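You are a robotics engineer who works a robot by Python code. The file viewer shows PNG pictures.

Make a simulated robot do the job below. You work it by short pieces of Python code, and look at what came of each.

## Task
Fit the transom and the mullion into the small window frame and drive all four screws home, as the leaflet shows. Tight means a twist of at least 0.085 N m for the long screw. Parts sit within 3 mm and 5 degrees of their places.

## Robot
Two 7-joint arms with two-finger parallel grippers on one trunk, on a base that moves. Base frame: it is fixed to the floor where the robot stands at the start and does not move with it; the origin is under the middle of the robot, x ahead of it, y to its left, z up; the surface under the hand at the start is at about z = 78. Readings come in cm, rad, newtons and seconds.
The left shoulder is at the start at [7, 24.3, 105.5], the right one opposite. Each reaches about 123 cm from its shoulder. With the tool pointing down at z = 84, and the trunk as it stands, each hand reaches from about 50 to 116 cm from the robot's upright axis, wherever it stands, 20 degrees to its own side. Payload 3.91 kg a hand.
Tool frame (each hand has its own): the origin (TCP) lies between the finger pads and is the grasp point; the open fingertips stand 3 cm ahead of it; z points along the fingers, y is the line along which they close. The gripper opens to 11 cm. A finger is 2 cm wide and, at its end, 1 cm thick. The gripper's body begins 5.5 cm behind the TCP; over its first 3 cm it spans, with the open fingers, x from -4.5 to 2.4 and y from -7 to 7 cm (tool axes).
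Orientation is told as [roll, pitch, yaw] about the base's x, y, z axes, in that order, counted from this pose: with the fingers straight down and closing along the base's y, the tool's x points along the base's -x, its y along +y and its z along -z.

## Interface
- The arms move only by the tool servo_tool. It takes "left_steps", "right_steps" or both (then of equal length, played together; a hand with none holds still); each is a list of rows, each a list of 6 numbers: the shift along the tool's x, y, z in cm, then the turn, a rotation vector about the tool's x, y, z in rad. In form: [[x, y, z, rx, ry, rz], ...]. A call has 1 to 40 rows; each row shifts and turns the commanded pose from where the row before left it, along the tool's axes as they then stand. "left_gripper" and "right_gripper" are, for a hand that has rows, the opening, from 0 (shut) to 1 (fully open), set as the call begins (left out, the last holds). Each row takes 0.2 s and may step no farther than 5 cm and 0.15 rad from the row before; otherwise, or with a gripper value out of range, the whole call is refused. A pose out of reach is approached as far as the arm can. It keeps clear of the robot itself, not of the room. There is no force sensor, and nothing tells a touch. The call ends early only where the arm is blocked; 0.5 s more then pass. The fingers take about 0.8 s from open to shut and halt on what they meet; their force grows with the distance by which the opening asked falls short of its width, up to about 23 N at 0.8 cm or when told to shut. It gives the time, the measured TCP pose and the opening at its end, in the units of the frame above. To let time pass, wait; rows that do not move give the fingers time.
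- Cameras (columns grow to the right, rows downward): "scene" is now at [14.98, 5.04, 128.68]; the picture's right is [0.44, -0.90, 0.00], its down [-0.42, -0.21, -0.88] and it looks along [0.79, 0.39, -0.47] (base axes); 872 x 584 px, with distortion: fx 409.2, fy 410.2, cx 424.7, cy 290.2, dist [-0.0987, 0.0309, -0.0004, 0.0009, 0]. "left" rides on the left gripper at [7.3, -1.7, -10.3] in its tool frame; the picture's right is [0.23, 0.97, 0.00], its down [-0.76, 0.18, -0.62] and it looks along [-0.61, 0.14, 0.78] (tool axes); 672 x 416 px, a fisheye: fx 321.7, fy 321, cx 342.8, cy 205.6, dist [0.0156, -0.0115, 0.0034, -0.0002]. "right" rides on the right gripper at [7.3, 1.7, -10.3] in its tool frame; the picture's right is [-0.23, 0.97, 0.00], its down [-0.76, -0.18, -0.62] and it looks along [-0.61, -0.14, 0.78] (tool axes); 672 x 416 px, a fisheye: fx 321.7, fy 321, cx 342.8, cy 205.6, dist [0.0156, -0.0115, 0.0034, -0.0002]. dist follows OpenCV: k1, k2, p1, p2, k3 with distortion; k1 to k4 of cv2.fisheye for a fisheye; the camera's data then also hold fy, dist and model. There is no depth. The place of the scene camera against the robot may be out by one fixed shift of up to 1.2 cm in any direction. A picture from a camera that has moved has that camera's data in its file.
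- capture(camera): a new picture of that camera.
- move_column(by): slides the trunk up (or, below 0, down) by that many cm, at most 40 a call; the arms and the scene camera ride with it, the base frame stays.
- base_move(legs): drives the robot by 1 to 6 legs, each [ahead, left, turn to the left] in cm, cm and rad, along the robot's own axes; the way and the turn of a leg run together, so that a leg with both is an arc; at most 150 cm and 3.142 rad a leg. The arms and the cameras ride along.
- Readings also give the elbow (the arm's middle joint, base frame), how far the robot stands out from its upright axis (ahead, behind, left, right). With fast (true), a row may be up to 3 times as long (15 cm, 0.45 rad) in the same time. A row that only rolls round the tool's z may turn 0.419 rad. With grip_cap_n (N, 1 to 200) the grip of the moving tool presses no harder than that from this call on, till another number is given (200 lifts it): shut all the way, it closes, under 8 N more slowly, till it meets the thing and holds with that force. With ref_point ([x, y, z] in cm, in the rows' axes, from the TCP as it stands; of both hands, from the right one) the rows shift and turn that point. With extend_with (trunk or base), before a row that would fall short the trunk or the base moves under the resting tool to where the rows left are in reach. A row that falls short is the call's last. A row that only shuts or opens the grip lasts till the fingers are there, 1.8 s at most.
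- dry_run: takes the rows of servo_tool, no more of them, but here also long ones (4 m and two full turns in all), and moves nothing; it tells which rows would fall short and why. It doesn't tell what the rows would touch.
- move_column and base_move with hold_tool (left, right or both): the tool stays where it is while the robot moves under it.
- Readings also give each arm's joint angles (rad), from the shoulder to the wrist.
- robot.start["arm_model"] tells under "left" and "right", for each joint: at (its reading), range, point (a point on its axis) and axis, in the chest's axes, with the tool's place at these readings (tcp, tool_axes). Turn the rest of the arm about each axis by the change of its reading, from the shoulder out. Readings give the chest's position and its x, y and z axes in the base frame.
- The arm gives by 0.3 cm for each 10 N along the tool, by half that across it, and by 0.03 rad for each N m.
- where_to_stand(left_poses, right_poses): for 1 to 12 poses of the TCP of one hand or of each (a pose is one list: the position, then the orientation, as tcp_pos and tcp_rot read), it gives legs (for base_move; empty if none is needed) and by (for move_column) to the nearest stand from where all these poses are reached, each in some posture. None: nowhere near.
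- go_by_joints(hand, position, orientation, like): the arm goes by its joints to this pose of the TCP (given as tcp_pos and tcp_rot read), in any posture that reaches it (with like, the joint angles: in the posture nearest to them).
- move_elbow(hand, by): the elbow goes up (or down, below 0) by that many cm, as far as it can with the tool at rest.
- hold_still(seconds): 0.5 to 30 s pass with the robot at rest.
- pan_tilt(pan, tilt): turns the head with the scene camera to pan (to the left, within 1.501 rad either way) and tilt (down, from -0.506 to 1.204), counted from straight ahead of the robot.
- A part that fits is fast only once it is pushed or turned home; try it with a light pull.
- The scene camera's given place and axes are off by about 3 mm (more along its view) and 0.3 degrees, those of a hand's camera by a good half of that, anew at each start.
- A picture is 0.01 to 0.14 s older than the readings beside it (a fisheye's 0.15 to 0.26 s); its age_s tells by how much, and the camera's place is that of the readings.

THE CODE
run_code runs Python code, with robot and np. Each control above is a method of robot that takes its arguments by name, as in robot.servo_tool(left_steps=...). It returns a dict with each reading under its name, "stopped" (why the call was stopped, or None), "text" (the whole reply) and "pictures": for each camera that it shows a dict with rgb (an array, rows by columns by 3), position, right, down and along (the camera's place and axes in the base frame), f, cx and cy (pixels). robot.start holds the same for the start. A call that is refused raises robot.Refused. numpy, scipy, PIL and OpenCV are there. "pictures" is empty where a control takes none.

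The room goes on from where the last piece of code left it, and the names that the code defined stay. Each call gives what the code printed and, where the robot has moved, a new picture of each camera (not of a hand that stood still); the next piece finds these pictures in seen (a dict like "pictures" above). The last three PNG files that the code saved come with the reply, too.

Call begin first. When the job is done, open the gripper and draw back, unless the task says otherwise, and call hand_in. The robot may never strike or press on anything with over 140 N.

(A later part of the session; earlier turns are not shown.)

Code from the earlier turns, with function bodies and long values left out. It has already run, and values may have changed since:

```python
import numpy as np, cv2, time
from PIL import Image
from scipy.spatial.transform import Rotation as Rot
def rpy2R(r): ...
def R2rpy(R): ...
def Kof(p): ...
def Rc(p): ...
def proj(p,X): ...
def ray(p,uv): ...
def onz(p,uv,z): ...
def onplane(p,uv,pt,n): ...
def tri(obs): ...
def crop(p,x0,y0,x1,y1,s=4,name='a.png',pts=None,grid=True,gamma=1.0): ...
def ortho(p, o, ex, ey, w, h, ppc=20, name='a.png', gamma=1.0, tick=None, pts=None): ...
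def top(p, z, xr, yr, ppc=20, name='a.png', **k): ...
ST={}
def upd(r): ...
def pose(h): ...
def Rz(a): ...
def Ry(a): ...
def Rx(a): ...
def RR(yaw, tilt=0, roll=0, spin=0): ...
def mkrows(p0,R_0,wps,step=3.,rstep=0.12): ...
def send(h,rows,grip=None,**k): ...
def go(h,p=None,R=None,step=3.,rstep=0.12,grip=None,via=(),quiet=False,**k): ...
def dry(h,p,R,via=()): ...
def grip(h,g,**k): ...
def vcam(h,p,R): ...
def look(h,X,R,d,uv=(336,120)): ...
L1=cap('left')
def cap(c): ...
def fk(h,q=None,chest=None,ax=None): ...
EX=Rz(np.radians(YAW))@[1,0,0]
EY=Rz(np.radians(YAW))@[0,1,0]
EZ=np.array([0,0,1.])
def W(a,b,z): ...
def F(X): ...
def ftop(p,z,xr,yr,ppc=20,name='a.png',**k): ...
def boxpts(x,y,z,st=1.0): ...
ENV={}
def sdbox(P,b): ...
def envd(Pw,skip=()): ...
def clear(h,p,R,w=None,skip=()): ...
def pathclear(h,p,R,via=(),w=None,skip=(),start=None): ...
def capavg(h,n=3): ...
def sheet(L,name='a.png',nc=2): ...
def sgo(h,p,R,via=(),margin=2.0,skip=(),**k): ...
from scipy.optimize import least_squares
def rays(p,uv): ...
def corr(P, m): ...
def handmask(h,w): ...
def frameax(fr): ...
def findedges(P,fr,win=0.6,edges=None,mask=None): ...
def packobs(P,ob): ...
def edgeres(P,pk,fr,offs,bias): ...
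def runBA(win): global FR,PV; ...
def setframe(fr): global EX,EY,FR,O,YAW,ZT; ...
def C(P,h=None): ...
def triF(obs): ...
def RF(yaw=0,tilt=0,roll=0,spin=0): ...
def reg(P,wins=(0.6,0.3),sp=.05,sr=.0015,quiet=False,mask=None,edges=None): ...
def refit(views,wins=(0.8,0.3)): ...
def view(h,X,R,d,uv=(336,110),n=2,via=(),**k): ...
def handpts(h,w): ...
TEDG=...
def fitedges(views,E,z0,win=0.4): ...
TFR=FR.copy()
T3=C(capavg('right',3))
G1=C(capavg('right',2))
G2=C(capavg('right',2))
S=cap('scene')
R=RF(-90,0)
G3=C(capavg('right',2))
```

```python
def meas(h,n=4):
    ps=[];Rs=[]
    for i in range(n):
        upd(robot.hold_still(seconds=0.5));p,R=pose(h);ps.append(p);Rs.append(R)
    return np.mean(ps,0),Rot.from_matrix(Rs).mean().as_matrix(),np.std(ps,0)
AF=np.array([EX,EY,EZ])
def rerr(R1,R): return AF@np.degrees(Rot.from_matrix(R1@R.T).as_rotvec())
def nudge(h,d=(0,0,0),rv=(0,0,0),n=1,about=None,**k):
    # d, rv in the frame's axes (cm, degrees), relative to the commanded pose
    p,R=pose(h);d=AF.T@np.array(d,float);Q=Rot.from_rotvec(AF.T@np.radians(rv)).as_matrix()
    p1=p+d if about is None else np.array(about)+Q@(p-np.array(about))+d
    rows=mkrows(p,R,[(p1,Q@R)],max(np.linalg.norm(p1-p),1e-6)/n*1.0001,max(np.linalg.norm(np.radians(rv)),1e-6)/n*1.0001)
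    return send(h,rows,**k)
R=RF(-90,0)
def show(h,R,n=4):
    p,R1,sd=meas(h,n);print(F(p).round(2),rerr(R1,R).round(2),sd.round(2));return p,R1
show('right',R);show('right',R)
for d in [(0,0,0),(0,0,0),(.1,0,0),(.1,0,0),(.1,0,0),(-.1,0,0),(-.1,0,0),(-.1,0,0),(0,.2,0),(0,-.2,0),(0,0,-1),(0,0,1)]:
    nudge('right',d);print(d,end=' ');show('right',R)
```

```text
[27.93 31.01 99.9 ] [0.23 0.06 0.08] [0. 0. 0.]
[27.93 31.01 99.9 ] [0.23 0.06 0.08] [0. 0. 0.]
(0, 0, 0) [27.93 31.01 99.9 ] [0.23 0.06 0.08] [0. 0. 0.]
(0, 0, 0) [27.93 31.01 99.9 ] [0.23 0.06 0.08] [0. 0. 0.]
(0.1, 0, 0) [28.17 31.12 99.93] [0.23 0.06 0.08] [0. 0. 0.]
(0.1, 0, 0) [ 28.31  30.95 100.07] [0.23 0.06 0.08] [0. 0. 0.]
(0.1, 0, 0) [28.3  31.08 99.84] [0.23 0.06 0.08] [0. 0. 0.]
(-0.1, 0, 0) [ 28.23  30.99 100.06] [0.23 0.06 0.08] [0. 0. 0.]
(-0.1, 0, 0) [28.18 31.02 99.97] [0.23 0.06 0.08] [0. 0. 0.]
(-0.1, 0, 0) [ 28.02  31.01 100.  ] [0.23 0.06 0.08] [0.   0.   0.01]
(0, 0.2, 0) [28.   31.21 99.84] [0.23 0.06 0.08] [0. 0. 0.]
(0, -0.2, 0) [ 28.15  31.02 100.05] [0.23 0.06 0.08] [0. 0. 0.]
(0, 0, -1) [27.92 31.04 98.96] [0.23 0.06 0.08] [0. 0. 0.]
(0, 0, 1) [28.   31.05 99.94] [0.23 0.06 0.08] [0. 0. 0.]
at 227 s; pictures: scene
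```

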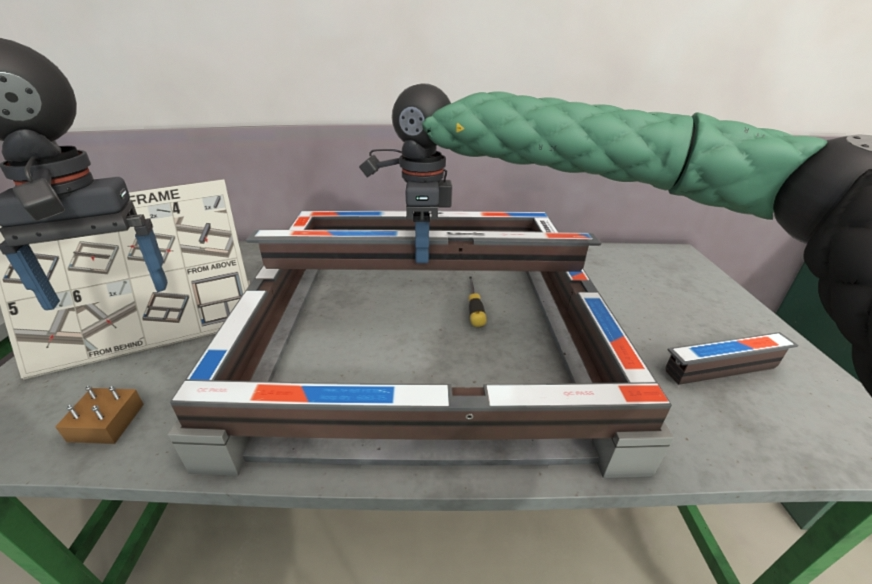

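```python
lib5=r'''
def frameax(fr):
    A=Rz(fr[2])
    if len(fr)>4: A=A@Ry(fr[5])@Rx(fr[4])
    return np.array([fr[0],fr[1],fr[3]]),A
def edgeres(P,pk,fr,offs,bias):
    o,A=frameax(fr);r=pk['r']@Rc(P)@A;c=(np.array(P['position'])-o)@A
    X=c+r*(-c[2]/r[:,2])[:,None]
    return (X[np.arange(len(X)),pk['ax']]-offs)*pk['sc']+pk['sg']*bias
def fitobj(views,E,fr0,wins=(0.5,0.25),sp=(.5,.5,.02,.5,.005,.02),masks=None):
    fr=np.array(fr0,float);fr0=fr.copy()
    for win in wins:
        PK=[(P,packobs(P,ob)) for i,P in enumerate(views) for ob in [findedges(P,fr,win,edges=E,mask=None if masks is None else masks[i])] if len(ob)>2]
        def f(x):
            r=np.concatenate([edgeres(P,pk,x,np.array([E[n][1] for n in pk['n']]),.08) for P,pk in PK])/.2
            return np.r_[np.sign(r)*np.sqrt(4*np.log1p(r*r/4)),(x-fr0)/np.array(sp)]
        s=least_squares(f,fr,x_scale='jac');fr=s.x
    print('fitobj n',[len(pk['n']) for P,pk in PK],'med',[np.median(abs(edgeres(P,pk,fr,np.array([E[n][1] for n in pk['n']]),.08))).round(2) for P,pk in PK],'sd',np.sqrt(np.diag(np.linalg.inv(s.jac.T@s.jac)))*[1,1,57,1,57,57])
    return fr
EST={}
def sync(h): EST[h]=pose(h)
def blend(h,p,R,g):
    p0,R_0=EST[h];EST[h]=(p0+g*(p-p0),Rot.from_rotvec(g*Rot.from_matrix(R@R_0.T).as_rotvec()).as_matrix()@R_0)
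def mv(h,p=None,R=None,via=(),step=3.,rstep=.12,gain=None,grip=None,margin=None,skip=(),tol=1.0,quiet=False,**k):
    p0,R_0=EST[h];pm,Rm=pose(h)
    p=p0 if p is None else np.array(p,float);R=R_0 if R is None else R
    if margin is not None:
        c=pathclear(h,p,R,via,skip=skip,start=EST[h])
        if c[0]<margin: raise RuntimeError('clearance %s'%(c,))
    rows=mkrows(p0,R_0,list(via)+[(p,R)],step,rstep)
    for i in range(0,len(rows),40):
        a={h+'_steps':rows[i:i+40]}
        if grip is not None: a[h+'_gripper']=grip
        r=upd(robot.servo_tool(**a,**k))
        if r.get('stopped') or 'out of reach' in r['text'] or 'short by' in r['text']:
            sync(h);print(r['text']);raise RuntimeError('move ended early')
    EST[h]=(p,R);pm,Rm=pose(h)
    e=AF@(pm-p);er=rerr(Rm,R)
    if not quiet: print(h,'aim',F(p).round(2),'err',e.round(2),er.round(2),'w',ST[h+'_grip_width'],'q',np.round(ST[h+'_joint angles'],2))
    if np.linalg.norm(e)>tol or np.linalg.norm(er)>3: print(r['text']);raise RuntimeError('off the aim')
    if gain is None: gain=0.5 if np.linalg.norm(p-p0)>8 or Rot.from_matrix(R@R_0.T).magnitude()>.3 else 0.2
    blend(h,pm,Rm,gain)
    return e,er
def rel(h,d=(0,0,0),rv=(0,0,0),about=None,**k):
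    p,R=EST[h];d=AF.T@np.array(d,float);Q=Rot.from_rotvec(AF.T@np.radians(rv)).as_matrix()
    p1=p+d if about is None else np.array(about)+Q@(p-np.array(about))+d
    k.setdefault('gain',0);return mv(h,p1,Q@R,**k)
def snap(h,n=2):
    upd(robot.hold_still(seconds=0.5));Ps=[cap(h) for i in range(n)];P=dict(Ps[-1]);P['h']=h
    P['rgb']=np.mean([q['rgb'] for q in Ps],0).round().astype(np.uint8);return P
def view(h,X,R,d,uv=(336,110),via=(),margin=2,**k):
    mv(h,look(h,X,R,d,uv),R,via=via,margin=margin,**k);return snap(h)
'''
open('lib5.py','w').write(lib5);exec(lib5)
sync('left');sync('right');EST['right']=(W(28.01,31.03,99.97),pose('right')[1])
mv('right',W(28,31.1,97.0),RF(-90,0),step=1)
ENV['trh']=(26,30,2,60,92,97.7);ENV['rhand']=(20,36,24,43,96,125)
La=view('left',W(28,58,95),RF(-90,-5),24,via=[(W(15,68,108),RF(-40,0))])
Lb=view('left',W(28,45,94),RF(-15,25),30,via=[(W(15,64,108),RF(-40,0))])
Image.fromarray(cv2.resize(La['rgb'][:300],None,fx=2,fy=2,interpolation=cv2.INTER_CUBIC)).save('a.png')
```

```text
right aim [28.  31.1 97. ] err [-0.02 -0.04  0.09] [-0.29  0.17  0.08] w 4.0 q [ 1.76  0.45 -1.61  1.67 -1.4   1.6  -0.36]
left aim [ 28.26  58.39 107.06] err [-0.07 -0.08 -0.24] [ 0.16  0.11 -0.09] w 11.0 q [-0.88  2.37  1.02  1.73  1.96 -1.53 -0.77]
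Traceback (most recent call last):
  File "code28", line 60, in <module>
    Lb=view('left',W(28,45,94),RF(-15,25),30,via=[(W(15,64,108),RF(-40,0))])
RuntimeError: clearance (1.7, 'finger', 'rhand')
at 233 s; pictures: scene, right, left
```

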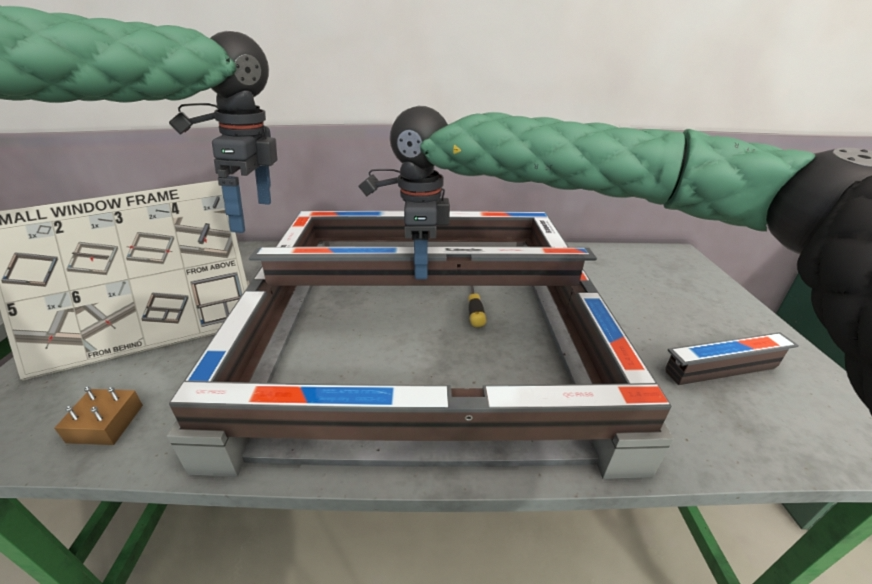

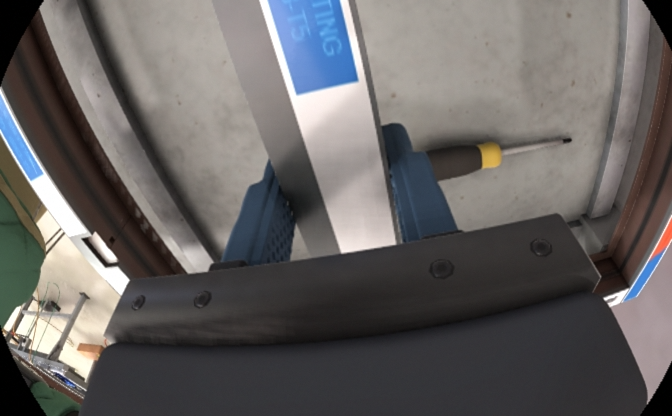

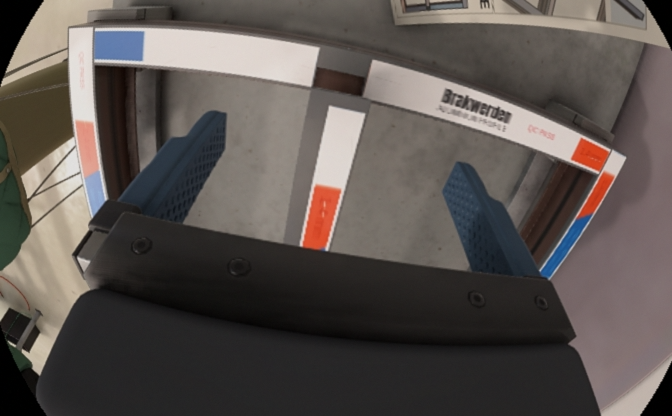

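```python
Lb=view('left',W(27,58,93),RF(0,30),24,via=[(W(20,62,108),RF(-40,10))])
Lc=view('left',W(27,50,94),RF(-20,15),36)
RLa,RLb,RLc=reg(La),reg(Lb),reg(Lc)
RG=reg(snap('right'))
S=snap('scene');RS=reg(S,wins=(1.5,.8,.5),sp=.5,sr=.006)
def objfr(Rw,o):
    e=Rot.from_matrix(Rw).as_euler('xyz');return np.array([o[0],o[1],e[2],o[2],e[0],e[1]])
# the transom's pose from the grasp
o_,A_=frameax(TFR);Tin=(G1['R'].T@(o_-G1['tcp']),G1['R'].T@A_)
def tpred(): p,R=EST['right'];return objfr(R@Tin[1],p+R@Tin[0])
def tends(fr):
    o,A=frameax(fr);print('left end',F(o+A@[-1.85,-6.17,0]).round(2),'right end',F(o+A@[55.95,-6.17,0]).round(2),'roll',np.degrees(fr[4]).round(2))
tends(tpred())
fr=fitobj([RLa,RLb,RLc,RG,RS],TEDG,tpred());tends(fr)
fr2=fitobj([RLa,RLb,RLc],TEDG,tpred());tends(fr2)
ortho(RLb,W(26,0,0),EY,EZ,(64,50),(100,88),70,'a.png',gamma=.6)
ortho(RS,W(26,0,0),EY,EZ,(64,-2),(101,86),20,'b.png',gamma=.6)
```

```text
left aim [ 19.76  58.26 102.65] err [ 0.06 -0.21  0.09] [ 0.3  -0.02 -0.03] w 11.0 q [-0.69  2.17  0.83  2.19  1.47 -1.1   1.17]
left aim [ 15.93  53.49 114.84] err [ 0.03 -0.02  0.09] [-0.13 -0.03 -0.17] w 11.0 q [-0.61  2.24  1.    2.05  1.99 -1.31  0.65]
reg n 62 med 0.05 shift F [-0.11  0.01 -0.06] turn [0.04 0.   0.06]
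reg n 25 med 0.08 shift F [ 0.03  0.07 -0.08] turn [0.03 0.09 0.01]
reg n 30 med 0.04 shift F [ 0.01  0.06 -0.02] turn [0.04 0.07 0.05]
reg n 16 med 0.08 shift F [-0.01  0.02  0.  ] turn [-0.05 -0.01  0.09]
reg n 130 med 0.09 shift F [0.31 0.32 0.54] turn [ 0.06  0.01 -0.12]
left end [28.02 59.88 97.65] right end [28.09  2.08 97.59] roll -0.15
fitobj n [16, 20, 22, 7, 10] med [np.float64(0.25), np.float64(0.06), np.float64(0.11), np.float64(0.87), np.float64(0.05)] sd [0.005 0.005 0.014 0.017 0.156 0.018]
left end [27.97 59.72 97.58] right end [28.    1.92 97.8 ] roll -0.22
fitobj n [16, 19, 22] med [np.float64(0.17), np.float64(0.04), np.float64(0.09)] sd [0.006 0.006 0.033 0.018 0.16  0.03 ]
left end [27.97 59.71 97.58] right end [28.03  1.91 97.8 ] roll -0.19
at 240 s; pictures: scene, left, a.png, b.png
```

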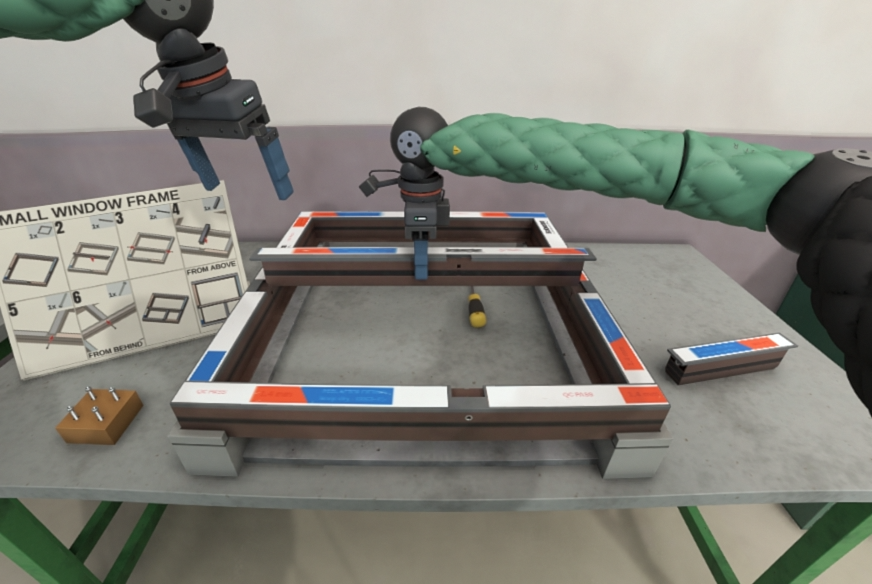

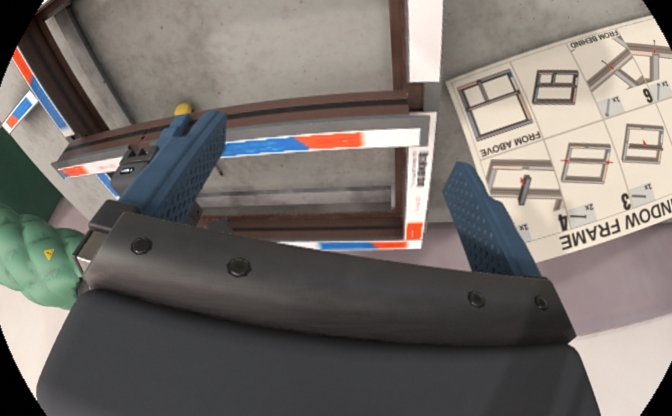

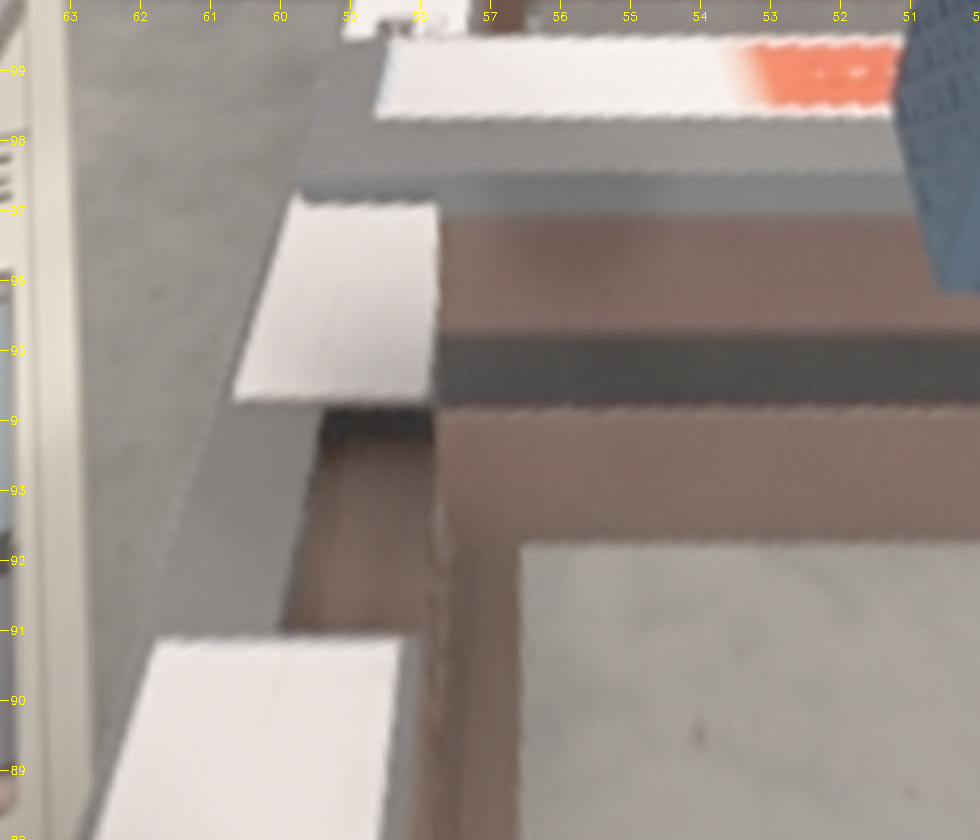

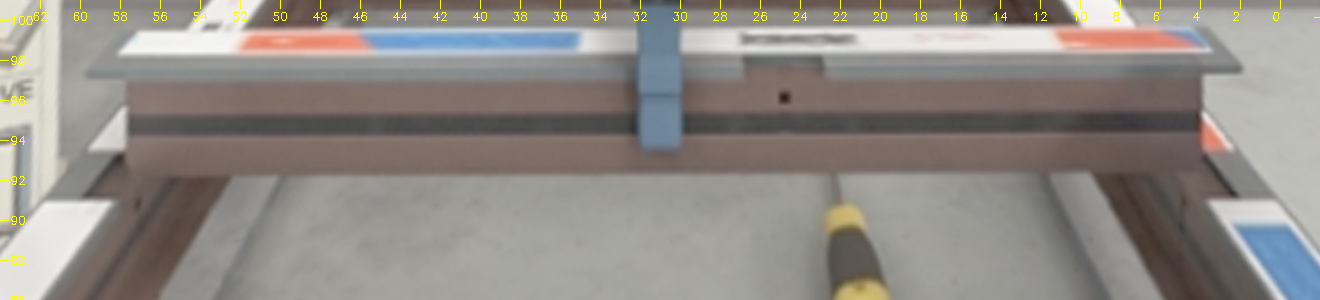

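```python
rel('right',(0.01,0.18,0),(0.22,-0.17,0),about=W(28,31,97.7))
Lb=view('left',W(27,58,91),RF(0,25),23)
def tfit(views,dz=0):
    global fr
    f0=fr.copy();f0[3]+=dz;fr=fitobj(views,TEDG,f0);tends(fr)
tfit([reg(Lb),reg(snap('scene'),wins=(1.5,.8,.5),sp=.5,sr=.006)])
rel('right',(0,0,-1.5),step=.4)
Lb=reg(snap('left'));tfit([Lb,reg(snap('scene'),wins=(1.5,.8,.5),sp=.5,sr=.006)],-1.5)
ortho(Lb,W(26,0,0),EY,EZ,(64,50),(98,88),70,'a.png',gamma=.6)
```

```text
right aim [28.01 31.28 97.02] err [-0.01  0.01 -0.03] [-0.05 -0.15  0.12] w 4.0 q [ 1.76  0.45 -1.61  1.67 -1.41  1.59 -0.35]
left aim [ 21.35  58.32 100.56] err [ 0.   -0.01 -0.02] [-0.26 -0.21  0.02] w 11.0 q [-0.72  2.2   0.81  2.13  1.54 -1.09  1.11]
reg n 26 med 0.04 shift F [-0.08  0.06 -0.07] turn [0.04 0.14 0.  ]
reg n 130 med 0.09 shift F [0.32 0.32 0.54] turn [ 0.06  0.01 -0.12]
fitobj n [17, 10] med [np.float64(0.03), np.float64(0.09)] sd [0.052 0.011 0.15  0.028 0.173 0.069]
left end [28.   59.86 97.75] right end [28.04  2.06 97.59] roll 0.03
right aim [28.01 31.28 95.52] err [ 0.01 -0.1   0.01] [-0.05 -0.04  0.12] w 4.0 q [ 1.74  0.45 -1.62  1.68 -1.43  1.58 -0.35]
reg n 25 med 0.06 shift F [-0.07  0.08 -0.07] turn [0.09 0.12 0.04]
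reg n 128 med 0.09 shift F [0.32 0.31 0.54] turn [ 0.06  0.01 -0.12]
fitobj n [19, 11] med [np.float64(0.04), np.float64(0.09)] sd [0.045 0.01  0.125 0.028 0.176 0.069]
left end [27.86 59.85 96.32] right end [28.23  2.06 95.91] roll 0.12
at 245 s; pictures: scene, right, left, a.png
```

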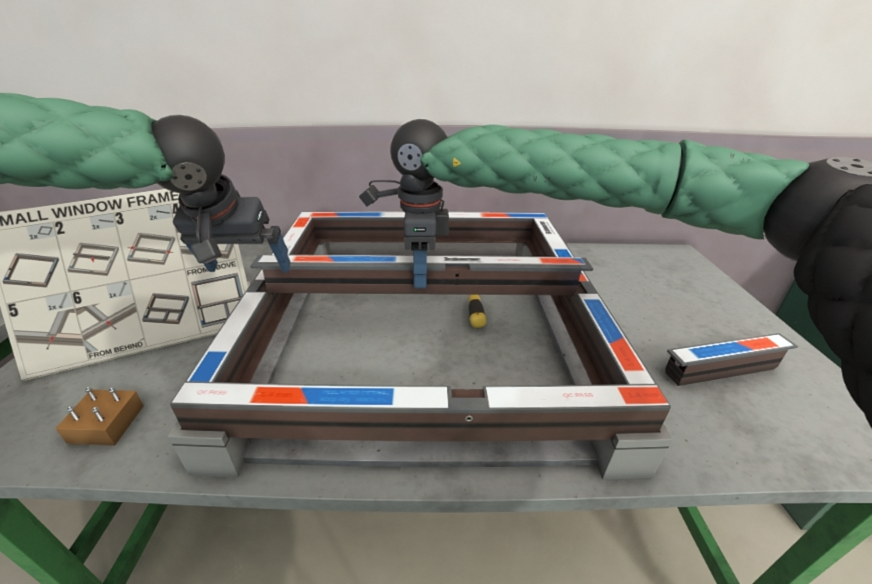

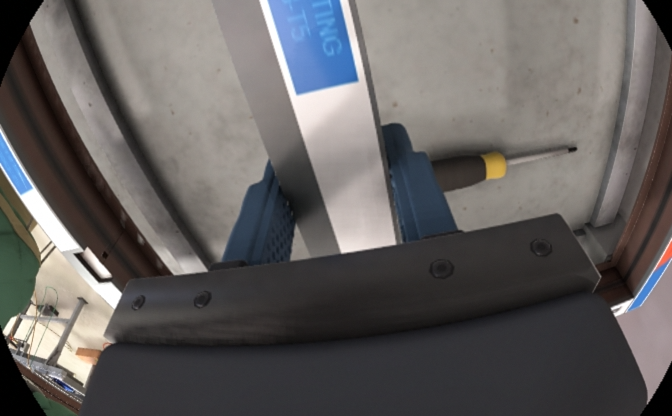

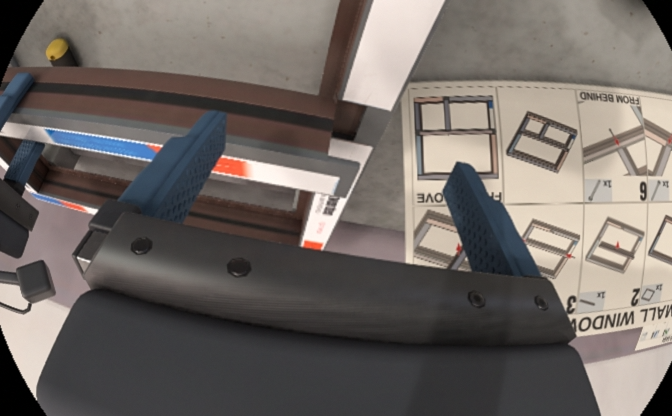

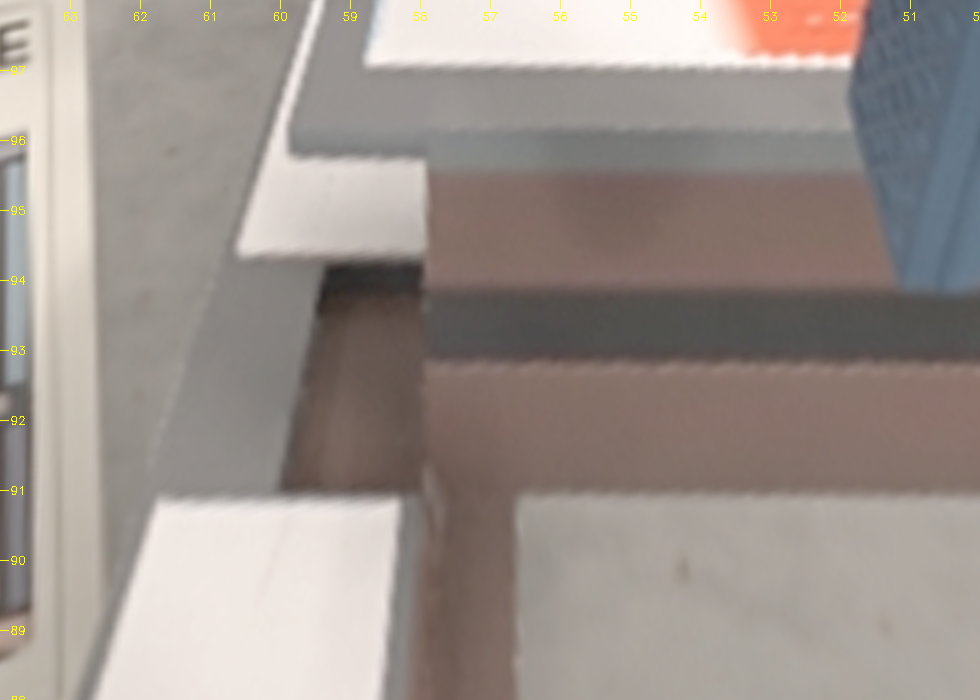

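```python
def slip(P,P0,box=(255,0,400,245)):
    a=cv2.cvtColor(P0['rgb'],cv2.COLOR_RGB2GRAY).astype(np.float32);b=cv2.cvtColor(P['rgb'],cv2.COLOR_RGB2GRAY).astype(np.float32)
    out=[]
    for (x,y) in box if isinstance(box,list) else [(297,94),(357,81)]:
        t=a[y-12:y+13,x-12:x+13];m=cv2.matchTemplate(b[y-24:y+25,x-24:x+25],t,cv2.TM_CCOEFF_NORMED);j,i=np.unravel_index(m.argmax(),m.shape)
        f=lambda l,c,r:0.5*(l-r)/(l-2*c+r)
        out.append(np.round([i-12+(f(*m[j,i-1:i+2]) if 0<i<24 else 0),j-12+(f(*m[j-1:j+2,i]) if 0<j<24 else 0)],2))
    return out
for dz in(.6,.6,1.0,1.2):
    e,er=rel('right',(0,0,-dz),step=.3)
    sl=slip(snap('right',1),G3);print('   slip px',sl)
    if e[2]>.3 or np.abs(sl).max()>2: break
Lb=reg(snap('left'));RS=reg(snap('scene'),wins=(1.5,.8,.5),sp=.5,sr=.006)
ortho(Lb,W(26,0,0),EY,EZ,(64,50),(96,86),70,'a.png',gamma=.6)
ortho(RS,W(26,0,0),EY,EZ,(64,-2),(98,84),20,'b.png',gamma=.6)
```

```text
right aim [28.01 31.28 94.92] err [ 0.02 -0.05  0.01] [-0.05 -0.04  0.12] w 4.0 q [ 1.74  0.45 -1.62  1.68 -1.43  1.57 -0.35]
   slip px [array([0.06, 0.04]), array([0.05, 0.29])]
right aim [28.01 31.28 94.32] err [-0.01 -0.09 -0.12] [-0.05 -0.04  0.12] w 4.0 q [ 1.73  0.45 -1.62  1.68 -1.44  1.57 -0.35]
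   slip px [array([0.09, 0.09]), array([0.04, 0.31])]
right aim [28.01 31.28 93.32] err [ 0.06 -0.11 -0.01] [-0.05 -0.04  0.12] w 4.0 q [ 1.72  0.45 -1.63  1.68 -1.45  1.56 -0.35]
   slip px [array([0.09, 0.09]), array([0.05, 0.32])]
right aim [28.01 31.28 92.12] err [ 0.02 -0.1  -0.04] [-0.05 -0.04  0.12] w 4.0 q [ 1.71  0.45 -1.63  1.69 -1.46  1.54 -0.34]
   slip px [array([0.08, 0.08]), array([0.05, 0.33])]
reg n 27 med 0.03 shift F [-0.07  0.07 -0.06] turn [0.09 0.18 0.01]
reg n 129 med 0.09 shift F [0.32 0.31 0.56] turn [ 0.04  0.02 -0.12]
at 252 s; pictures: scene, right, a.png, b.png
```

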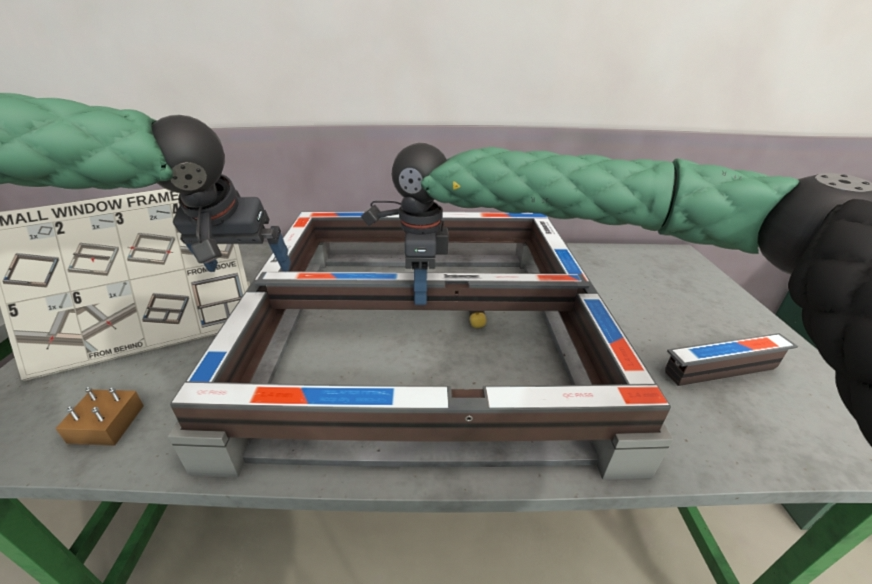

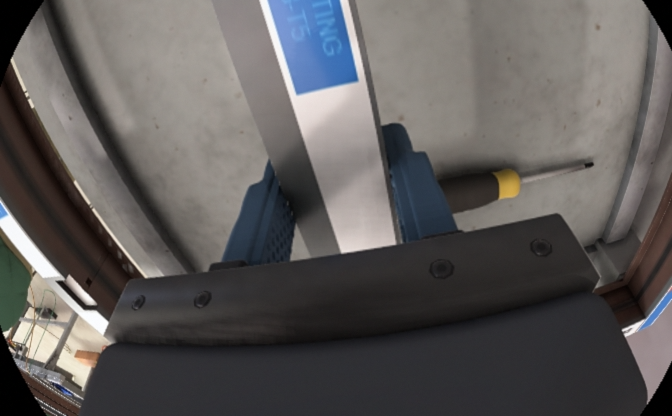

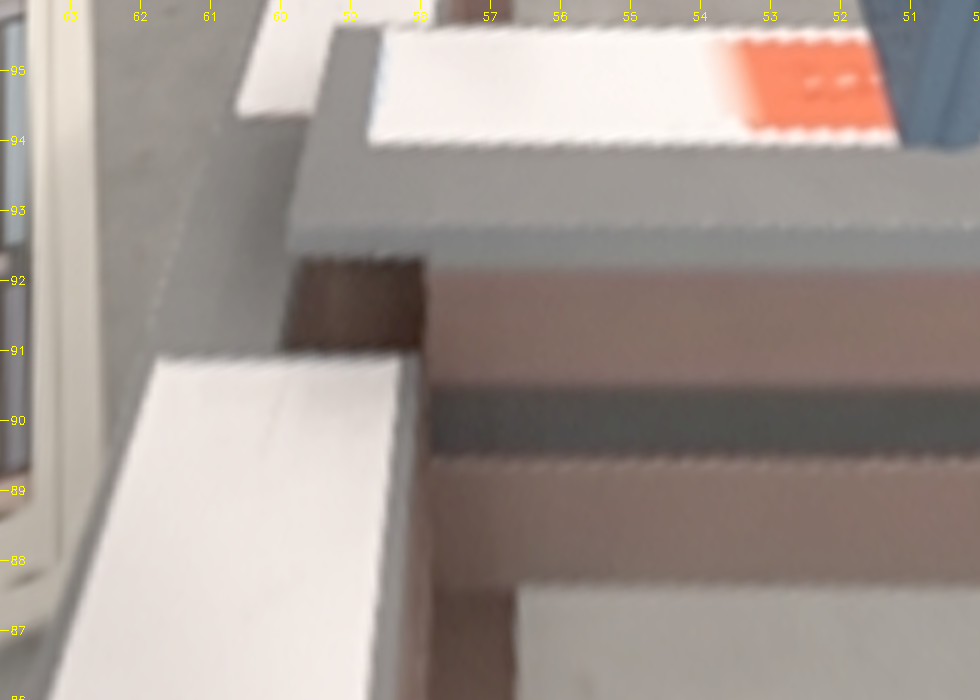

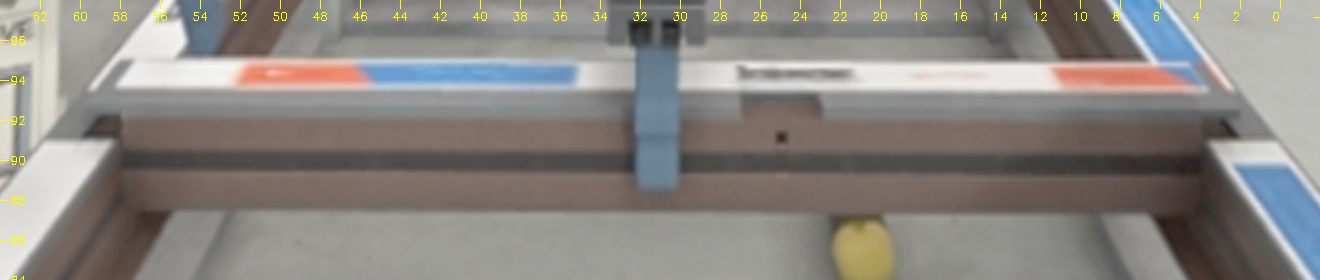

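```python
ENV['trh']=(26,30,2,60,86,93)
rel('right',(0,0,-1.0),step=.3)
Lb=reg(snap('left'))
La=reg(view('left',W(28,56,91),RF(-90,5),23,uv=(336,80),via=[(W(22,62,104),RF(-30,10))]))
RS=reg(snap('scene'),wins=(1.5,.8,.5),sp=.5,sr=.006)
fr[3]=91.75;tfit([La,Lb,RS])
ftop(La,91.4,(23,33),(50,64),70,'a.png',gamma=.8)
```

```text
right aim [28.01 31.28 91.12] err [-0.04 -0.11  0.04] [-0.05 -0.04  0.12] w 4.0 q [ 1.72  0.45 -1.65  1.69 -1.46  1.53 -0.35]
reg n 30 med 0.05 shift F [-0.06  0.07 -0.06] turn [0.1  0.18 0.01]
left aim [ 28.77  56.14 102.78] err [ 0.11  0.03 -0.12] [0.24 0.11 0.3 ] w 11.0 q [-0.96  2.34  1.04  1.74  2.02 -1.39 -0.77]
reg n 34 med 0.04 shift F [ 0.01 -0.03 -0.09] turn [-0.04 -0.01  0.05]
reg n 139 med 0.1 shift F [0.31 0.34 0.56] turn [ 0.05  0.04 -0.12]
fitobj n [16, 20, 10] med [np.float64(0.17), np.float64(0.06), np.float64(0.03)] sd [0.006 0.006 0.053 0.022 0.196 0.036]
left end [27.99 59.83 91.79] right end [28.17  2.03 91.65] roll -0.09
at 258 s; pictures: scene, right, left, a.png
```

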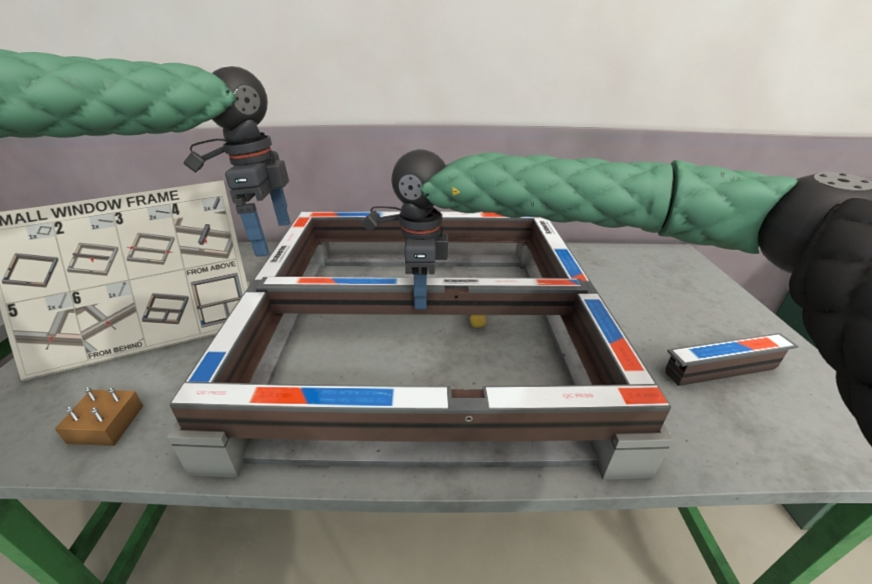

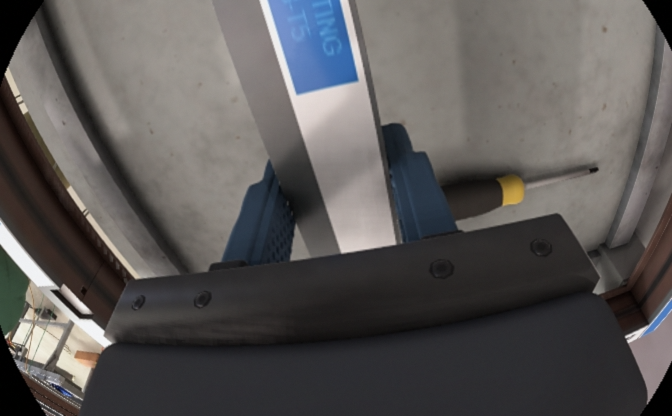

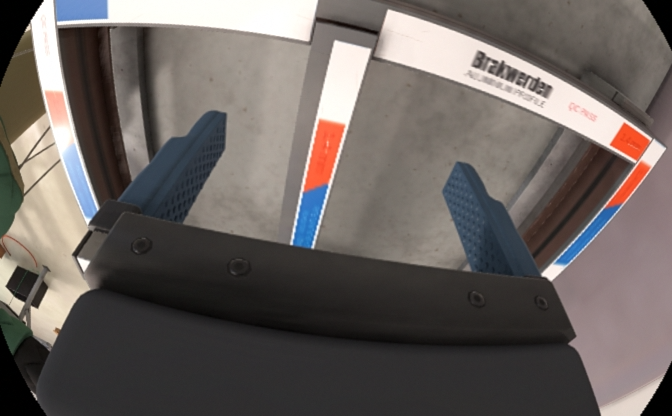

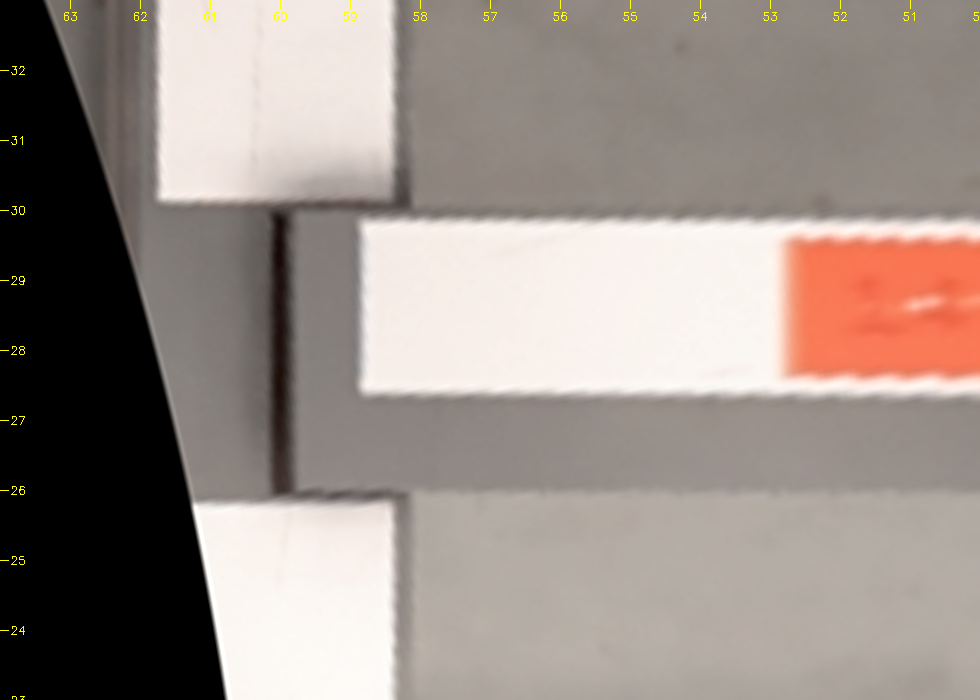

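```python
for dz in(.35,.4):
    e,er=rel('right',(0,0,-dz),step=.15)
    print('   slip px',slip(snap('right',1),G3))
La=reg(snap('left'));RS=reg(snap('scene'),wins=(1.5,.8,.5),sp=.5,sr=.006)
fr[3]=91.05;tfit([La,RS])
ftop(La,91.04,(23,33),(50,64),70,'a.png',gamma=.8)
ortho(RS,W(26,0,0),EY,EZ,(64,-2),(98,84),20,'b.png',gamma=.6)
crop(RS,540,260,620,320,12,'c.png')
```

```text
right aim [28.01 31.28 90.77] err [-0.04 -0.25  0.05] [-0.05 -0.04  0.23] w 4.0 q [ 1.71  0.45 -1.66  1.69 -1.46  1.52 -0.34]
   slip px [array([ 0.2 , -0.22]), array([0.04, 0.1 ])]
right aim [28.01 31.28 90.37] err [ 0.03 -0.13 -0.04] [-0.05 -0.09  0.  ] w 4.0 q [ 1.7   0.45 -1.66  1.69 -1.47  1.52 -0.34]
   slip px [array([ 0.25, -0.34]), array([0.05, 0.01])]
reg n 35 med 0.04 shift F [-0.04 -0.05  0.04] turn [-0.08  0.   -0.12]
reg n 141 med 0.09 shift F [0.31 0.34 0.55] turn [ 0.06  0.04 -0.13]
fitobj n [16, 13] med [np.float64(0.18), np.float64(0.07)] sd [0.008 0.012 0.112 0.034 0.28  0.063]
left end [28.   59.85 91.07] right end [28.02  2.05 91.05] roll -0.17
at 262 s; pictures: scene, right, a.png, b.png, c.png
```

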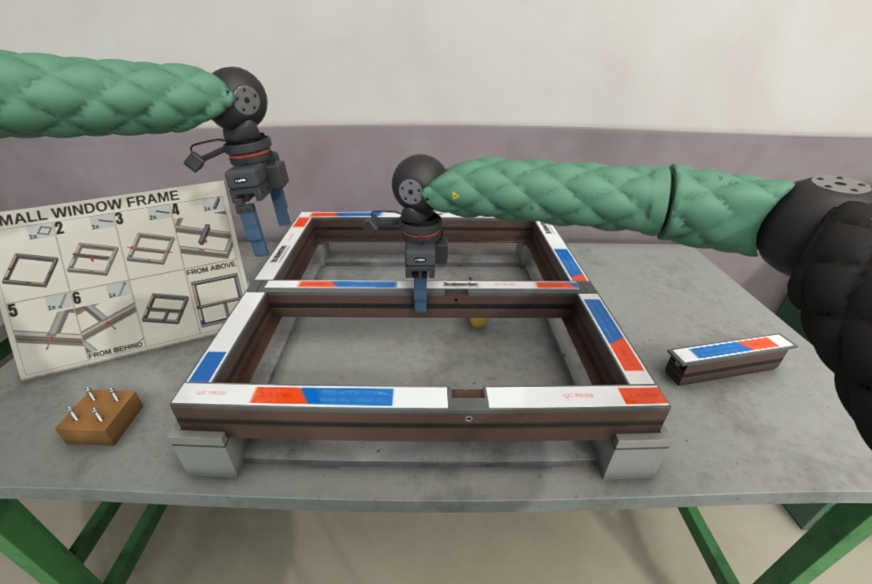

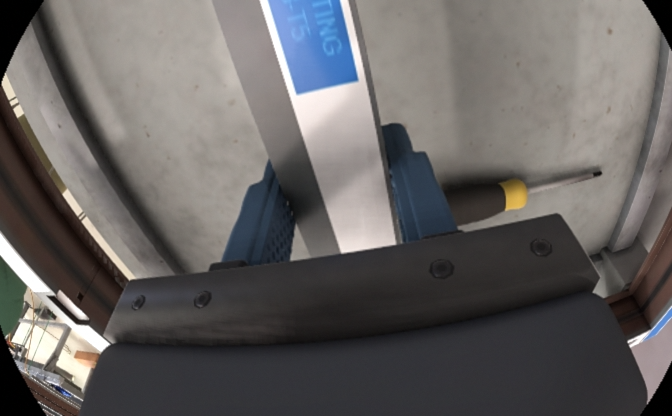

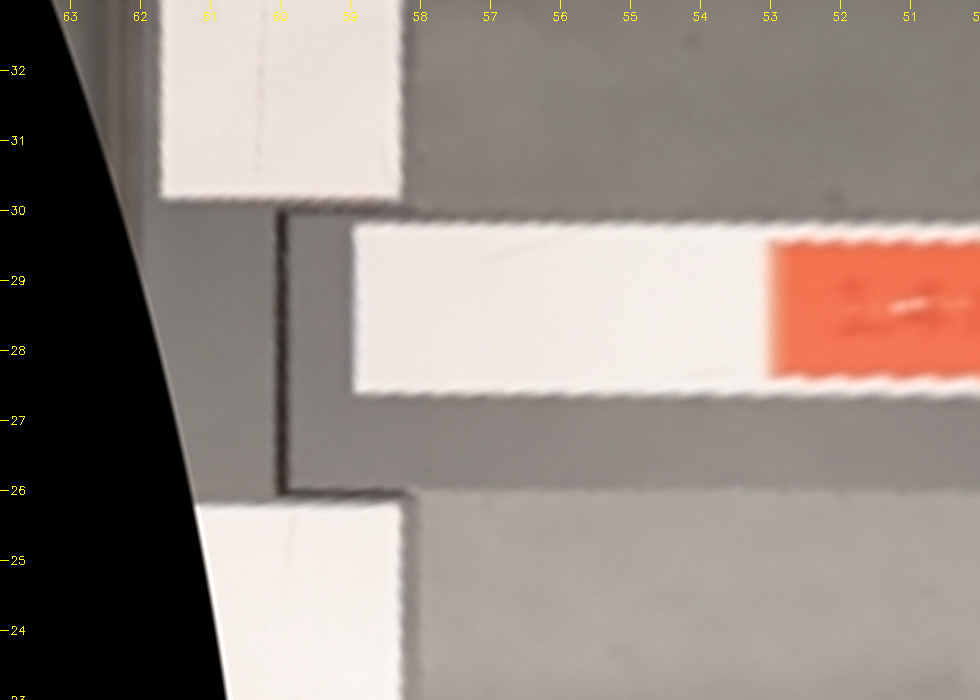

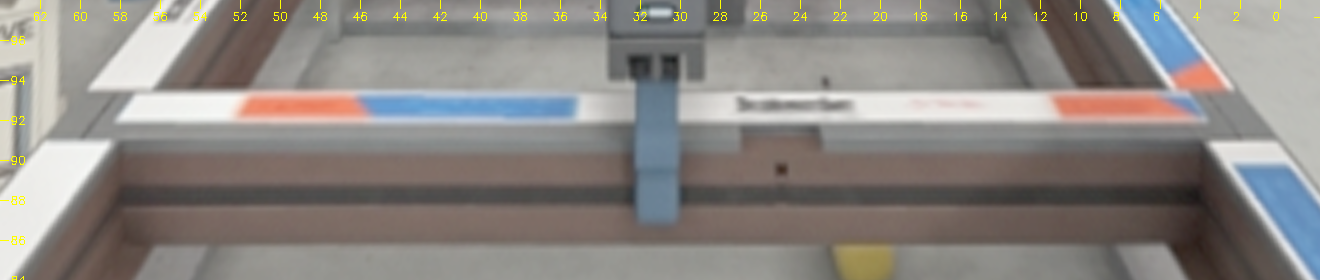

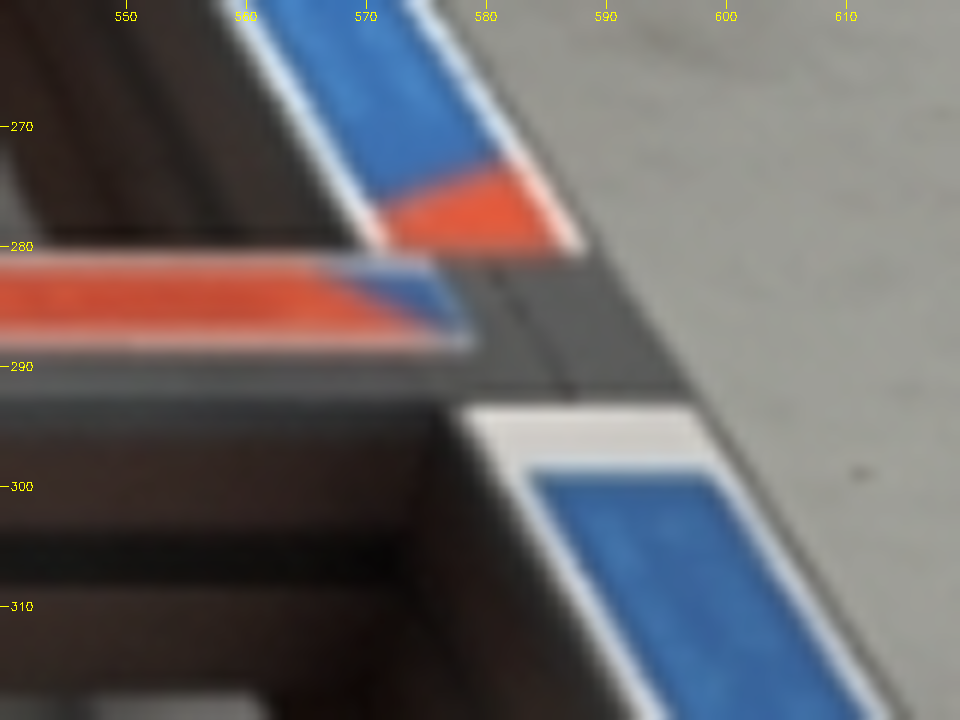

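```python
rel('right',(0,0,-.2),step=.1)
rel('right',(0,0,.15),step=.1)
grip('right',0.62)
rel('right',(0,0,13),step=2)
del ENV['rhand'],ENV['trh'];ENV['trans']=(26,30,2,60,85.5,91.05)
Ra=reg(view('right',W(28,6,91),RF(-60,-5),23,uv=(336,110)))
La=reg(snap('left'));RS=reg(snap('scene'),wins=(1.5,.8,.5),sp=.5,sr=.006)
tfit([La,Ra,RS])
ftop(Ra,91.04,(23,33),(-2,12),70,'a.png',gamma=.8)
```

```text
right aim [28.01 31.28 90.17] err [ 0.03 -0.13  0.15] [-0.05  0.02  0.  ] w 4.0 q [ 1.7   0.45 -1.66  1.69 -1.47  1.52 -0.34]
right aim [28.01 31.28 90.32] err [ 0.03 -0.13  0.  ] [-0.05  0.14  0.06] w 4.0 q [ 1.7   0.45 -1.66  1.69 -1.46  1.52 -0.34]
right width 6.8
right aim [ 28.01  31.28 103.32] err [ 0.1   0.09 -0.02] [-0.16  0.14  0.06] w 6.8 q [ 1.81  0.44 -1.57  1.64 -1.35  1.66 -0.36]
right aim [ 28.63   6.3  102.02] err [-0.03 -0.03  0.03] [ 0.09 -0.08 -0.25] w 6.8 q [ 1.76  0.83 -1.52  1.73 -1.34  1.69 -1.17]
reg n 22 med 0.05 shift F [-0.02 -0.02  0.08] turn [-0.01 -0.1   0.06]
reg n 35 med 0.03 shift F [-0.05  0.02 -0.04] turn [ 0.02 -0.    0.05]
reg n 141 med 0.09 shift F [0.3  0.31 0.53] turn [ 0.07  0.02 -0.11]
fitobj n [16, 9, 11] med [np.float64(0.21), np.float64(0.07), np.float64(0.04)] sd [0.006 0.006 0.01  0.035 0.281 0.054]
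left end [28.   59.85 91.06] right end [28.1   2.05 90.93] roll -0.2
at 270 s; pictures: scene, right, a.png
```

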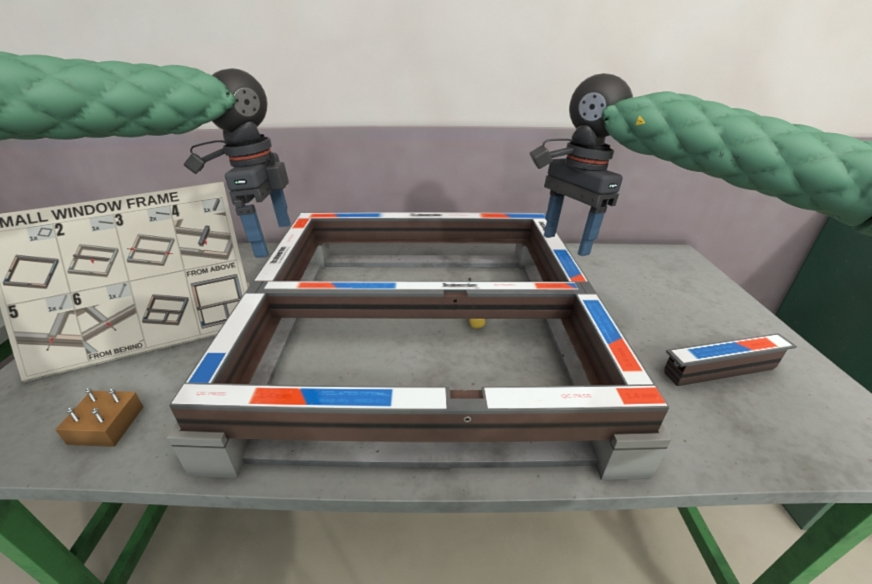

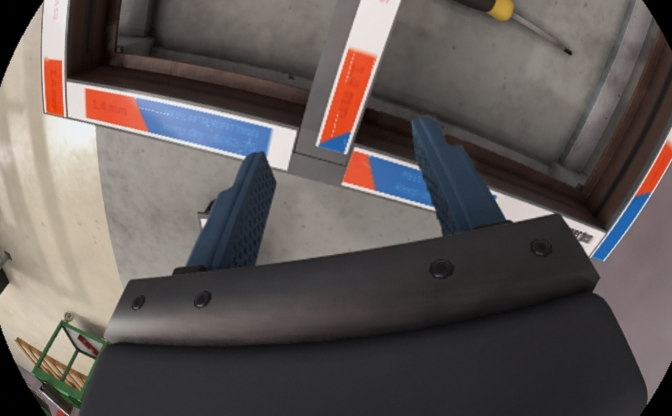

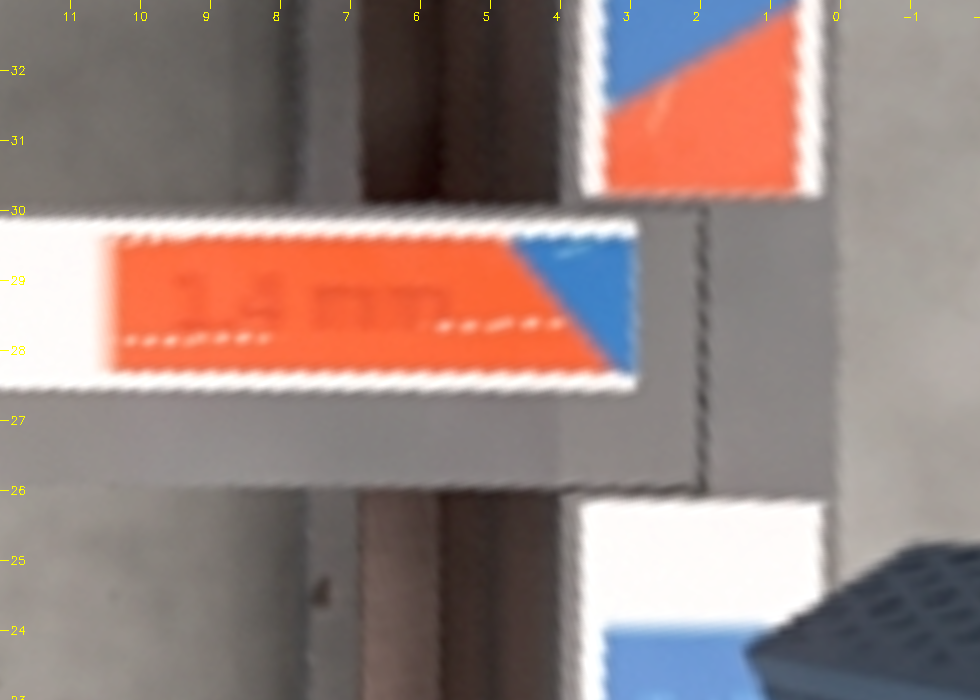

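```python
mv('right',W(15,10,106),RF(0,0),margin=2)
Lp=reg(view('left',W(35,72,88),RF(45,15),36,via=[(W(15,60,108),RF(-20,0))]))
RS=reg(snap('scene'),wins=(1.5,.8,.5),sp=.5,sr=.006)
crop(RS,0,160,280,400,4,'a.png')
Image.fromarray(cv2.resize(Lp['rgb'][:300],None,fx=2,fy=2,interpolation=cv2.INTER_CUBIC)).save('b.png')
crop(C(dict(L1,h='left')),140,0,520,280,3,'c.png')
```

```text
right aim [ 15.  10. 106.] err [-0.06 -0.04  0.04] [-0.11 -0.11  0.26] w 6.8 q [ 1.79  0.88 -1.43  2.05 -1.31  1.78 -1.95]
left aim [ 27.16  63.44 108.84] err [ 0.    0.02 -0.18] [ 0.05 -0.21  0.15] w 11.0 q [-0.63  2.38  0.71  1.83  1.89 -1.33  1.56]
reg n 12 med 0.03 shift F [-0.03 -0.   -0.  ] turn [0.02 0.01 0.03]
reg n 137 med 0.09 shift F [0.33 0.31 0.58] turn [ 0.01  0.01 -0.1 ]
at 279 s; pictures: scene, right, left, a.png, b.png, c.png
```

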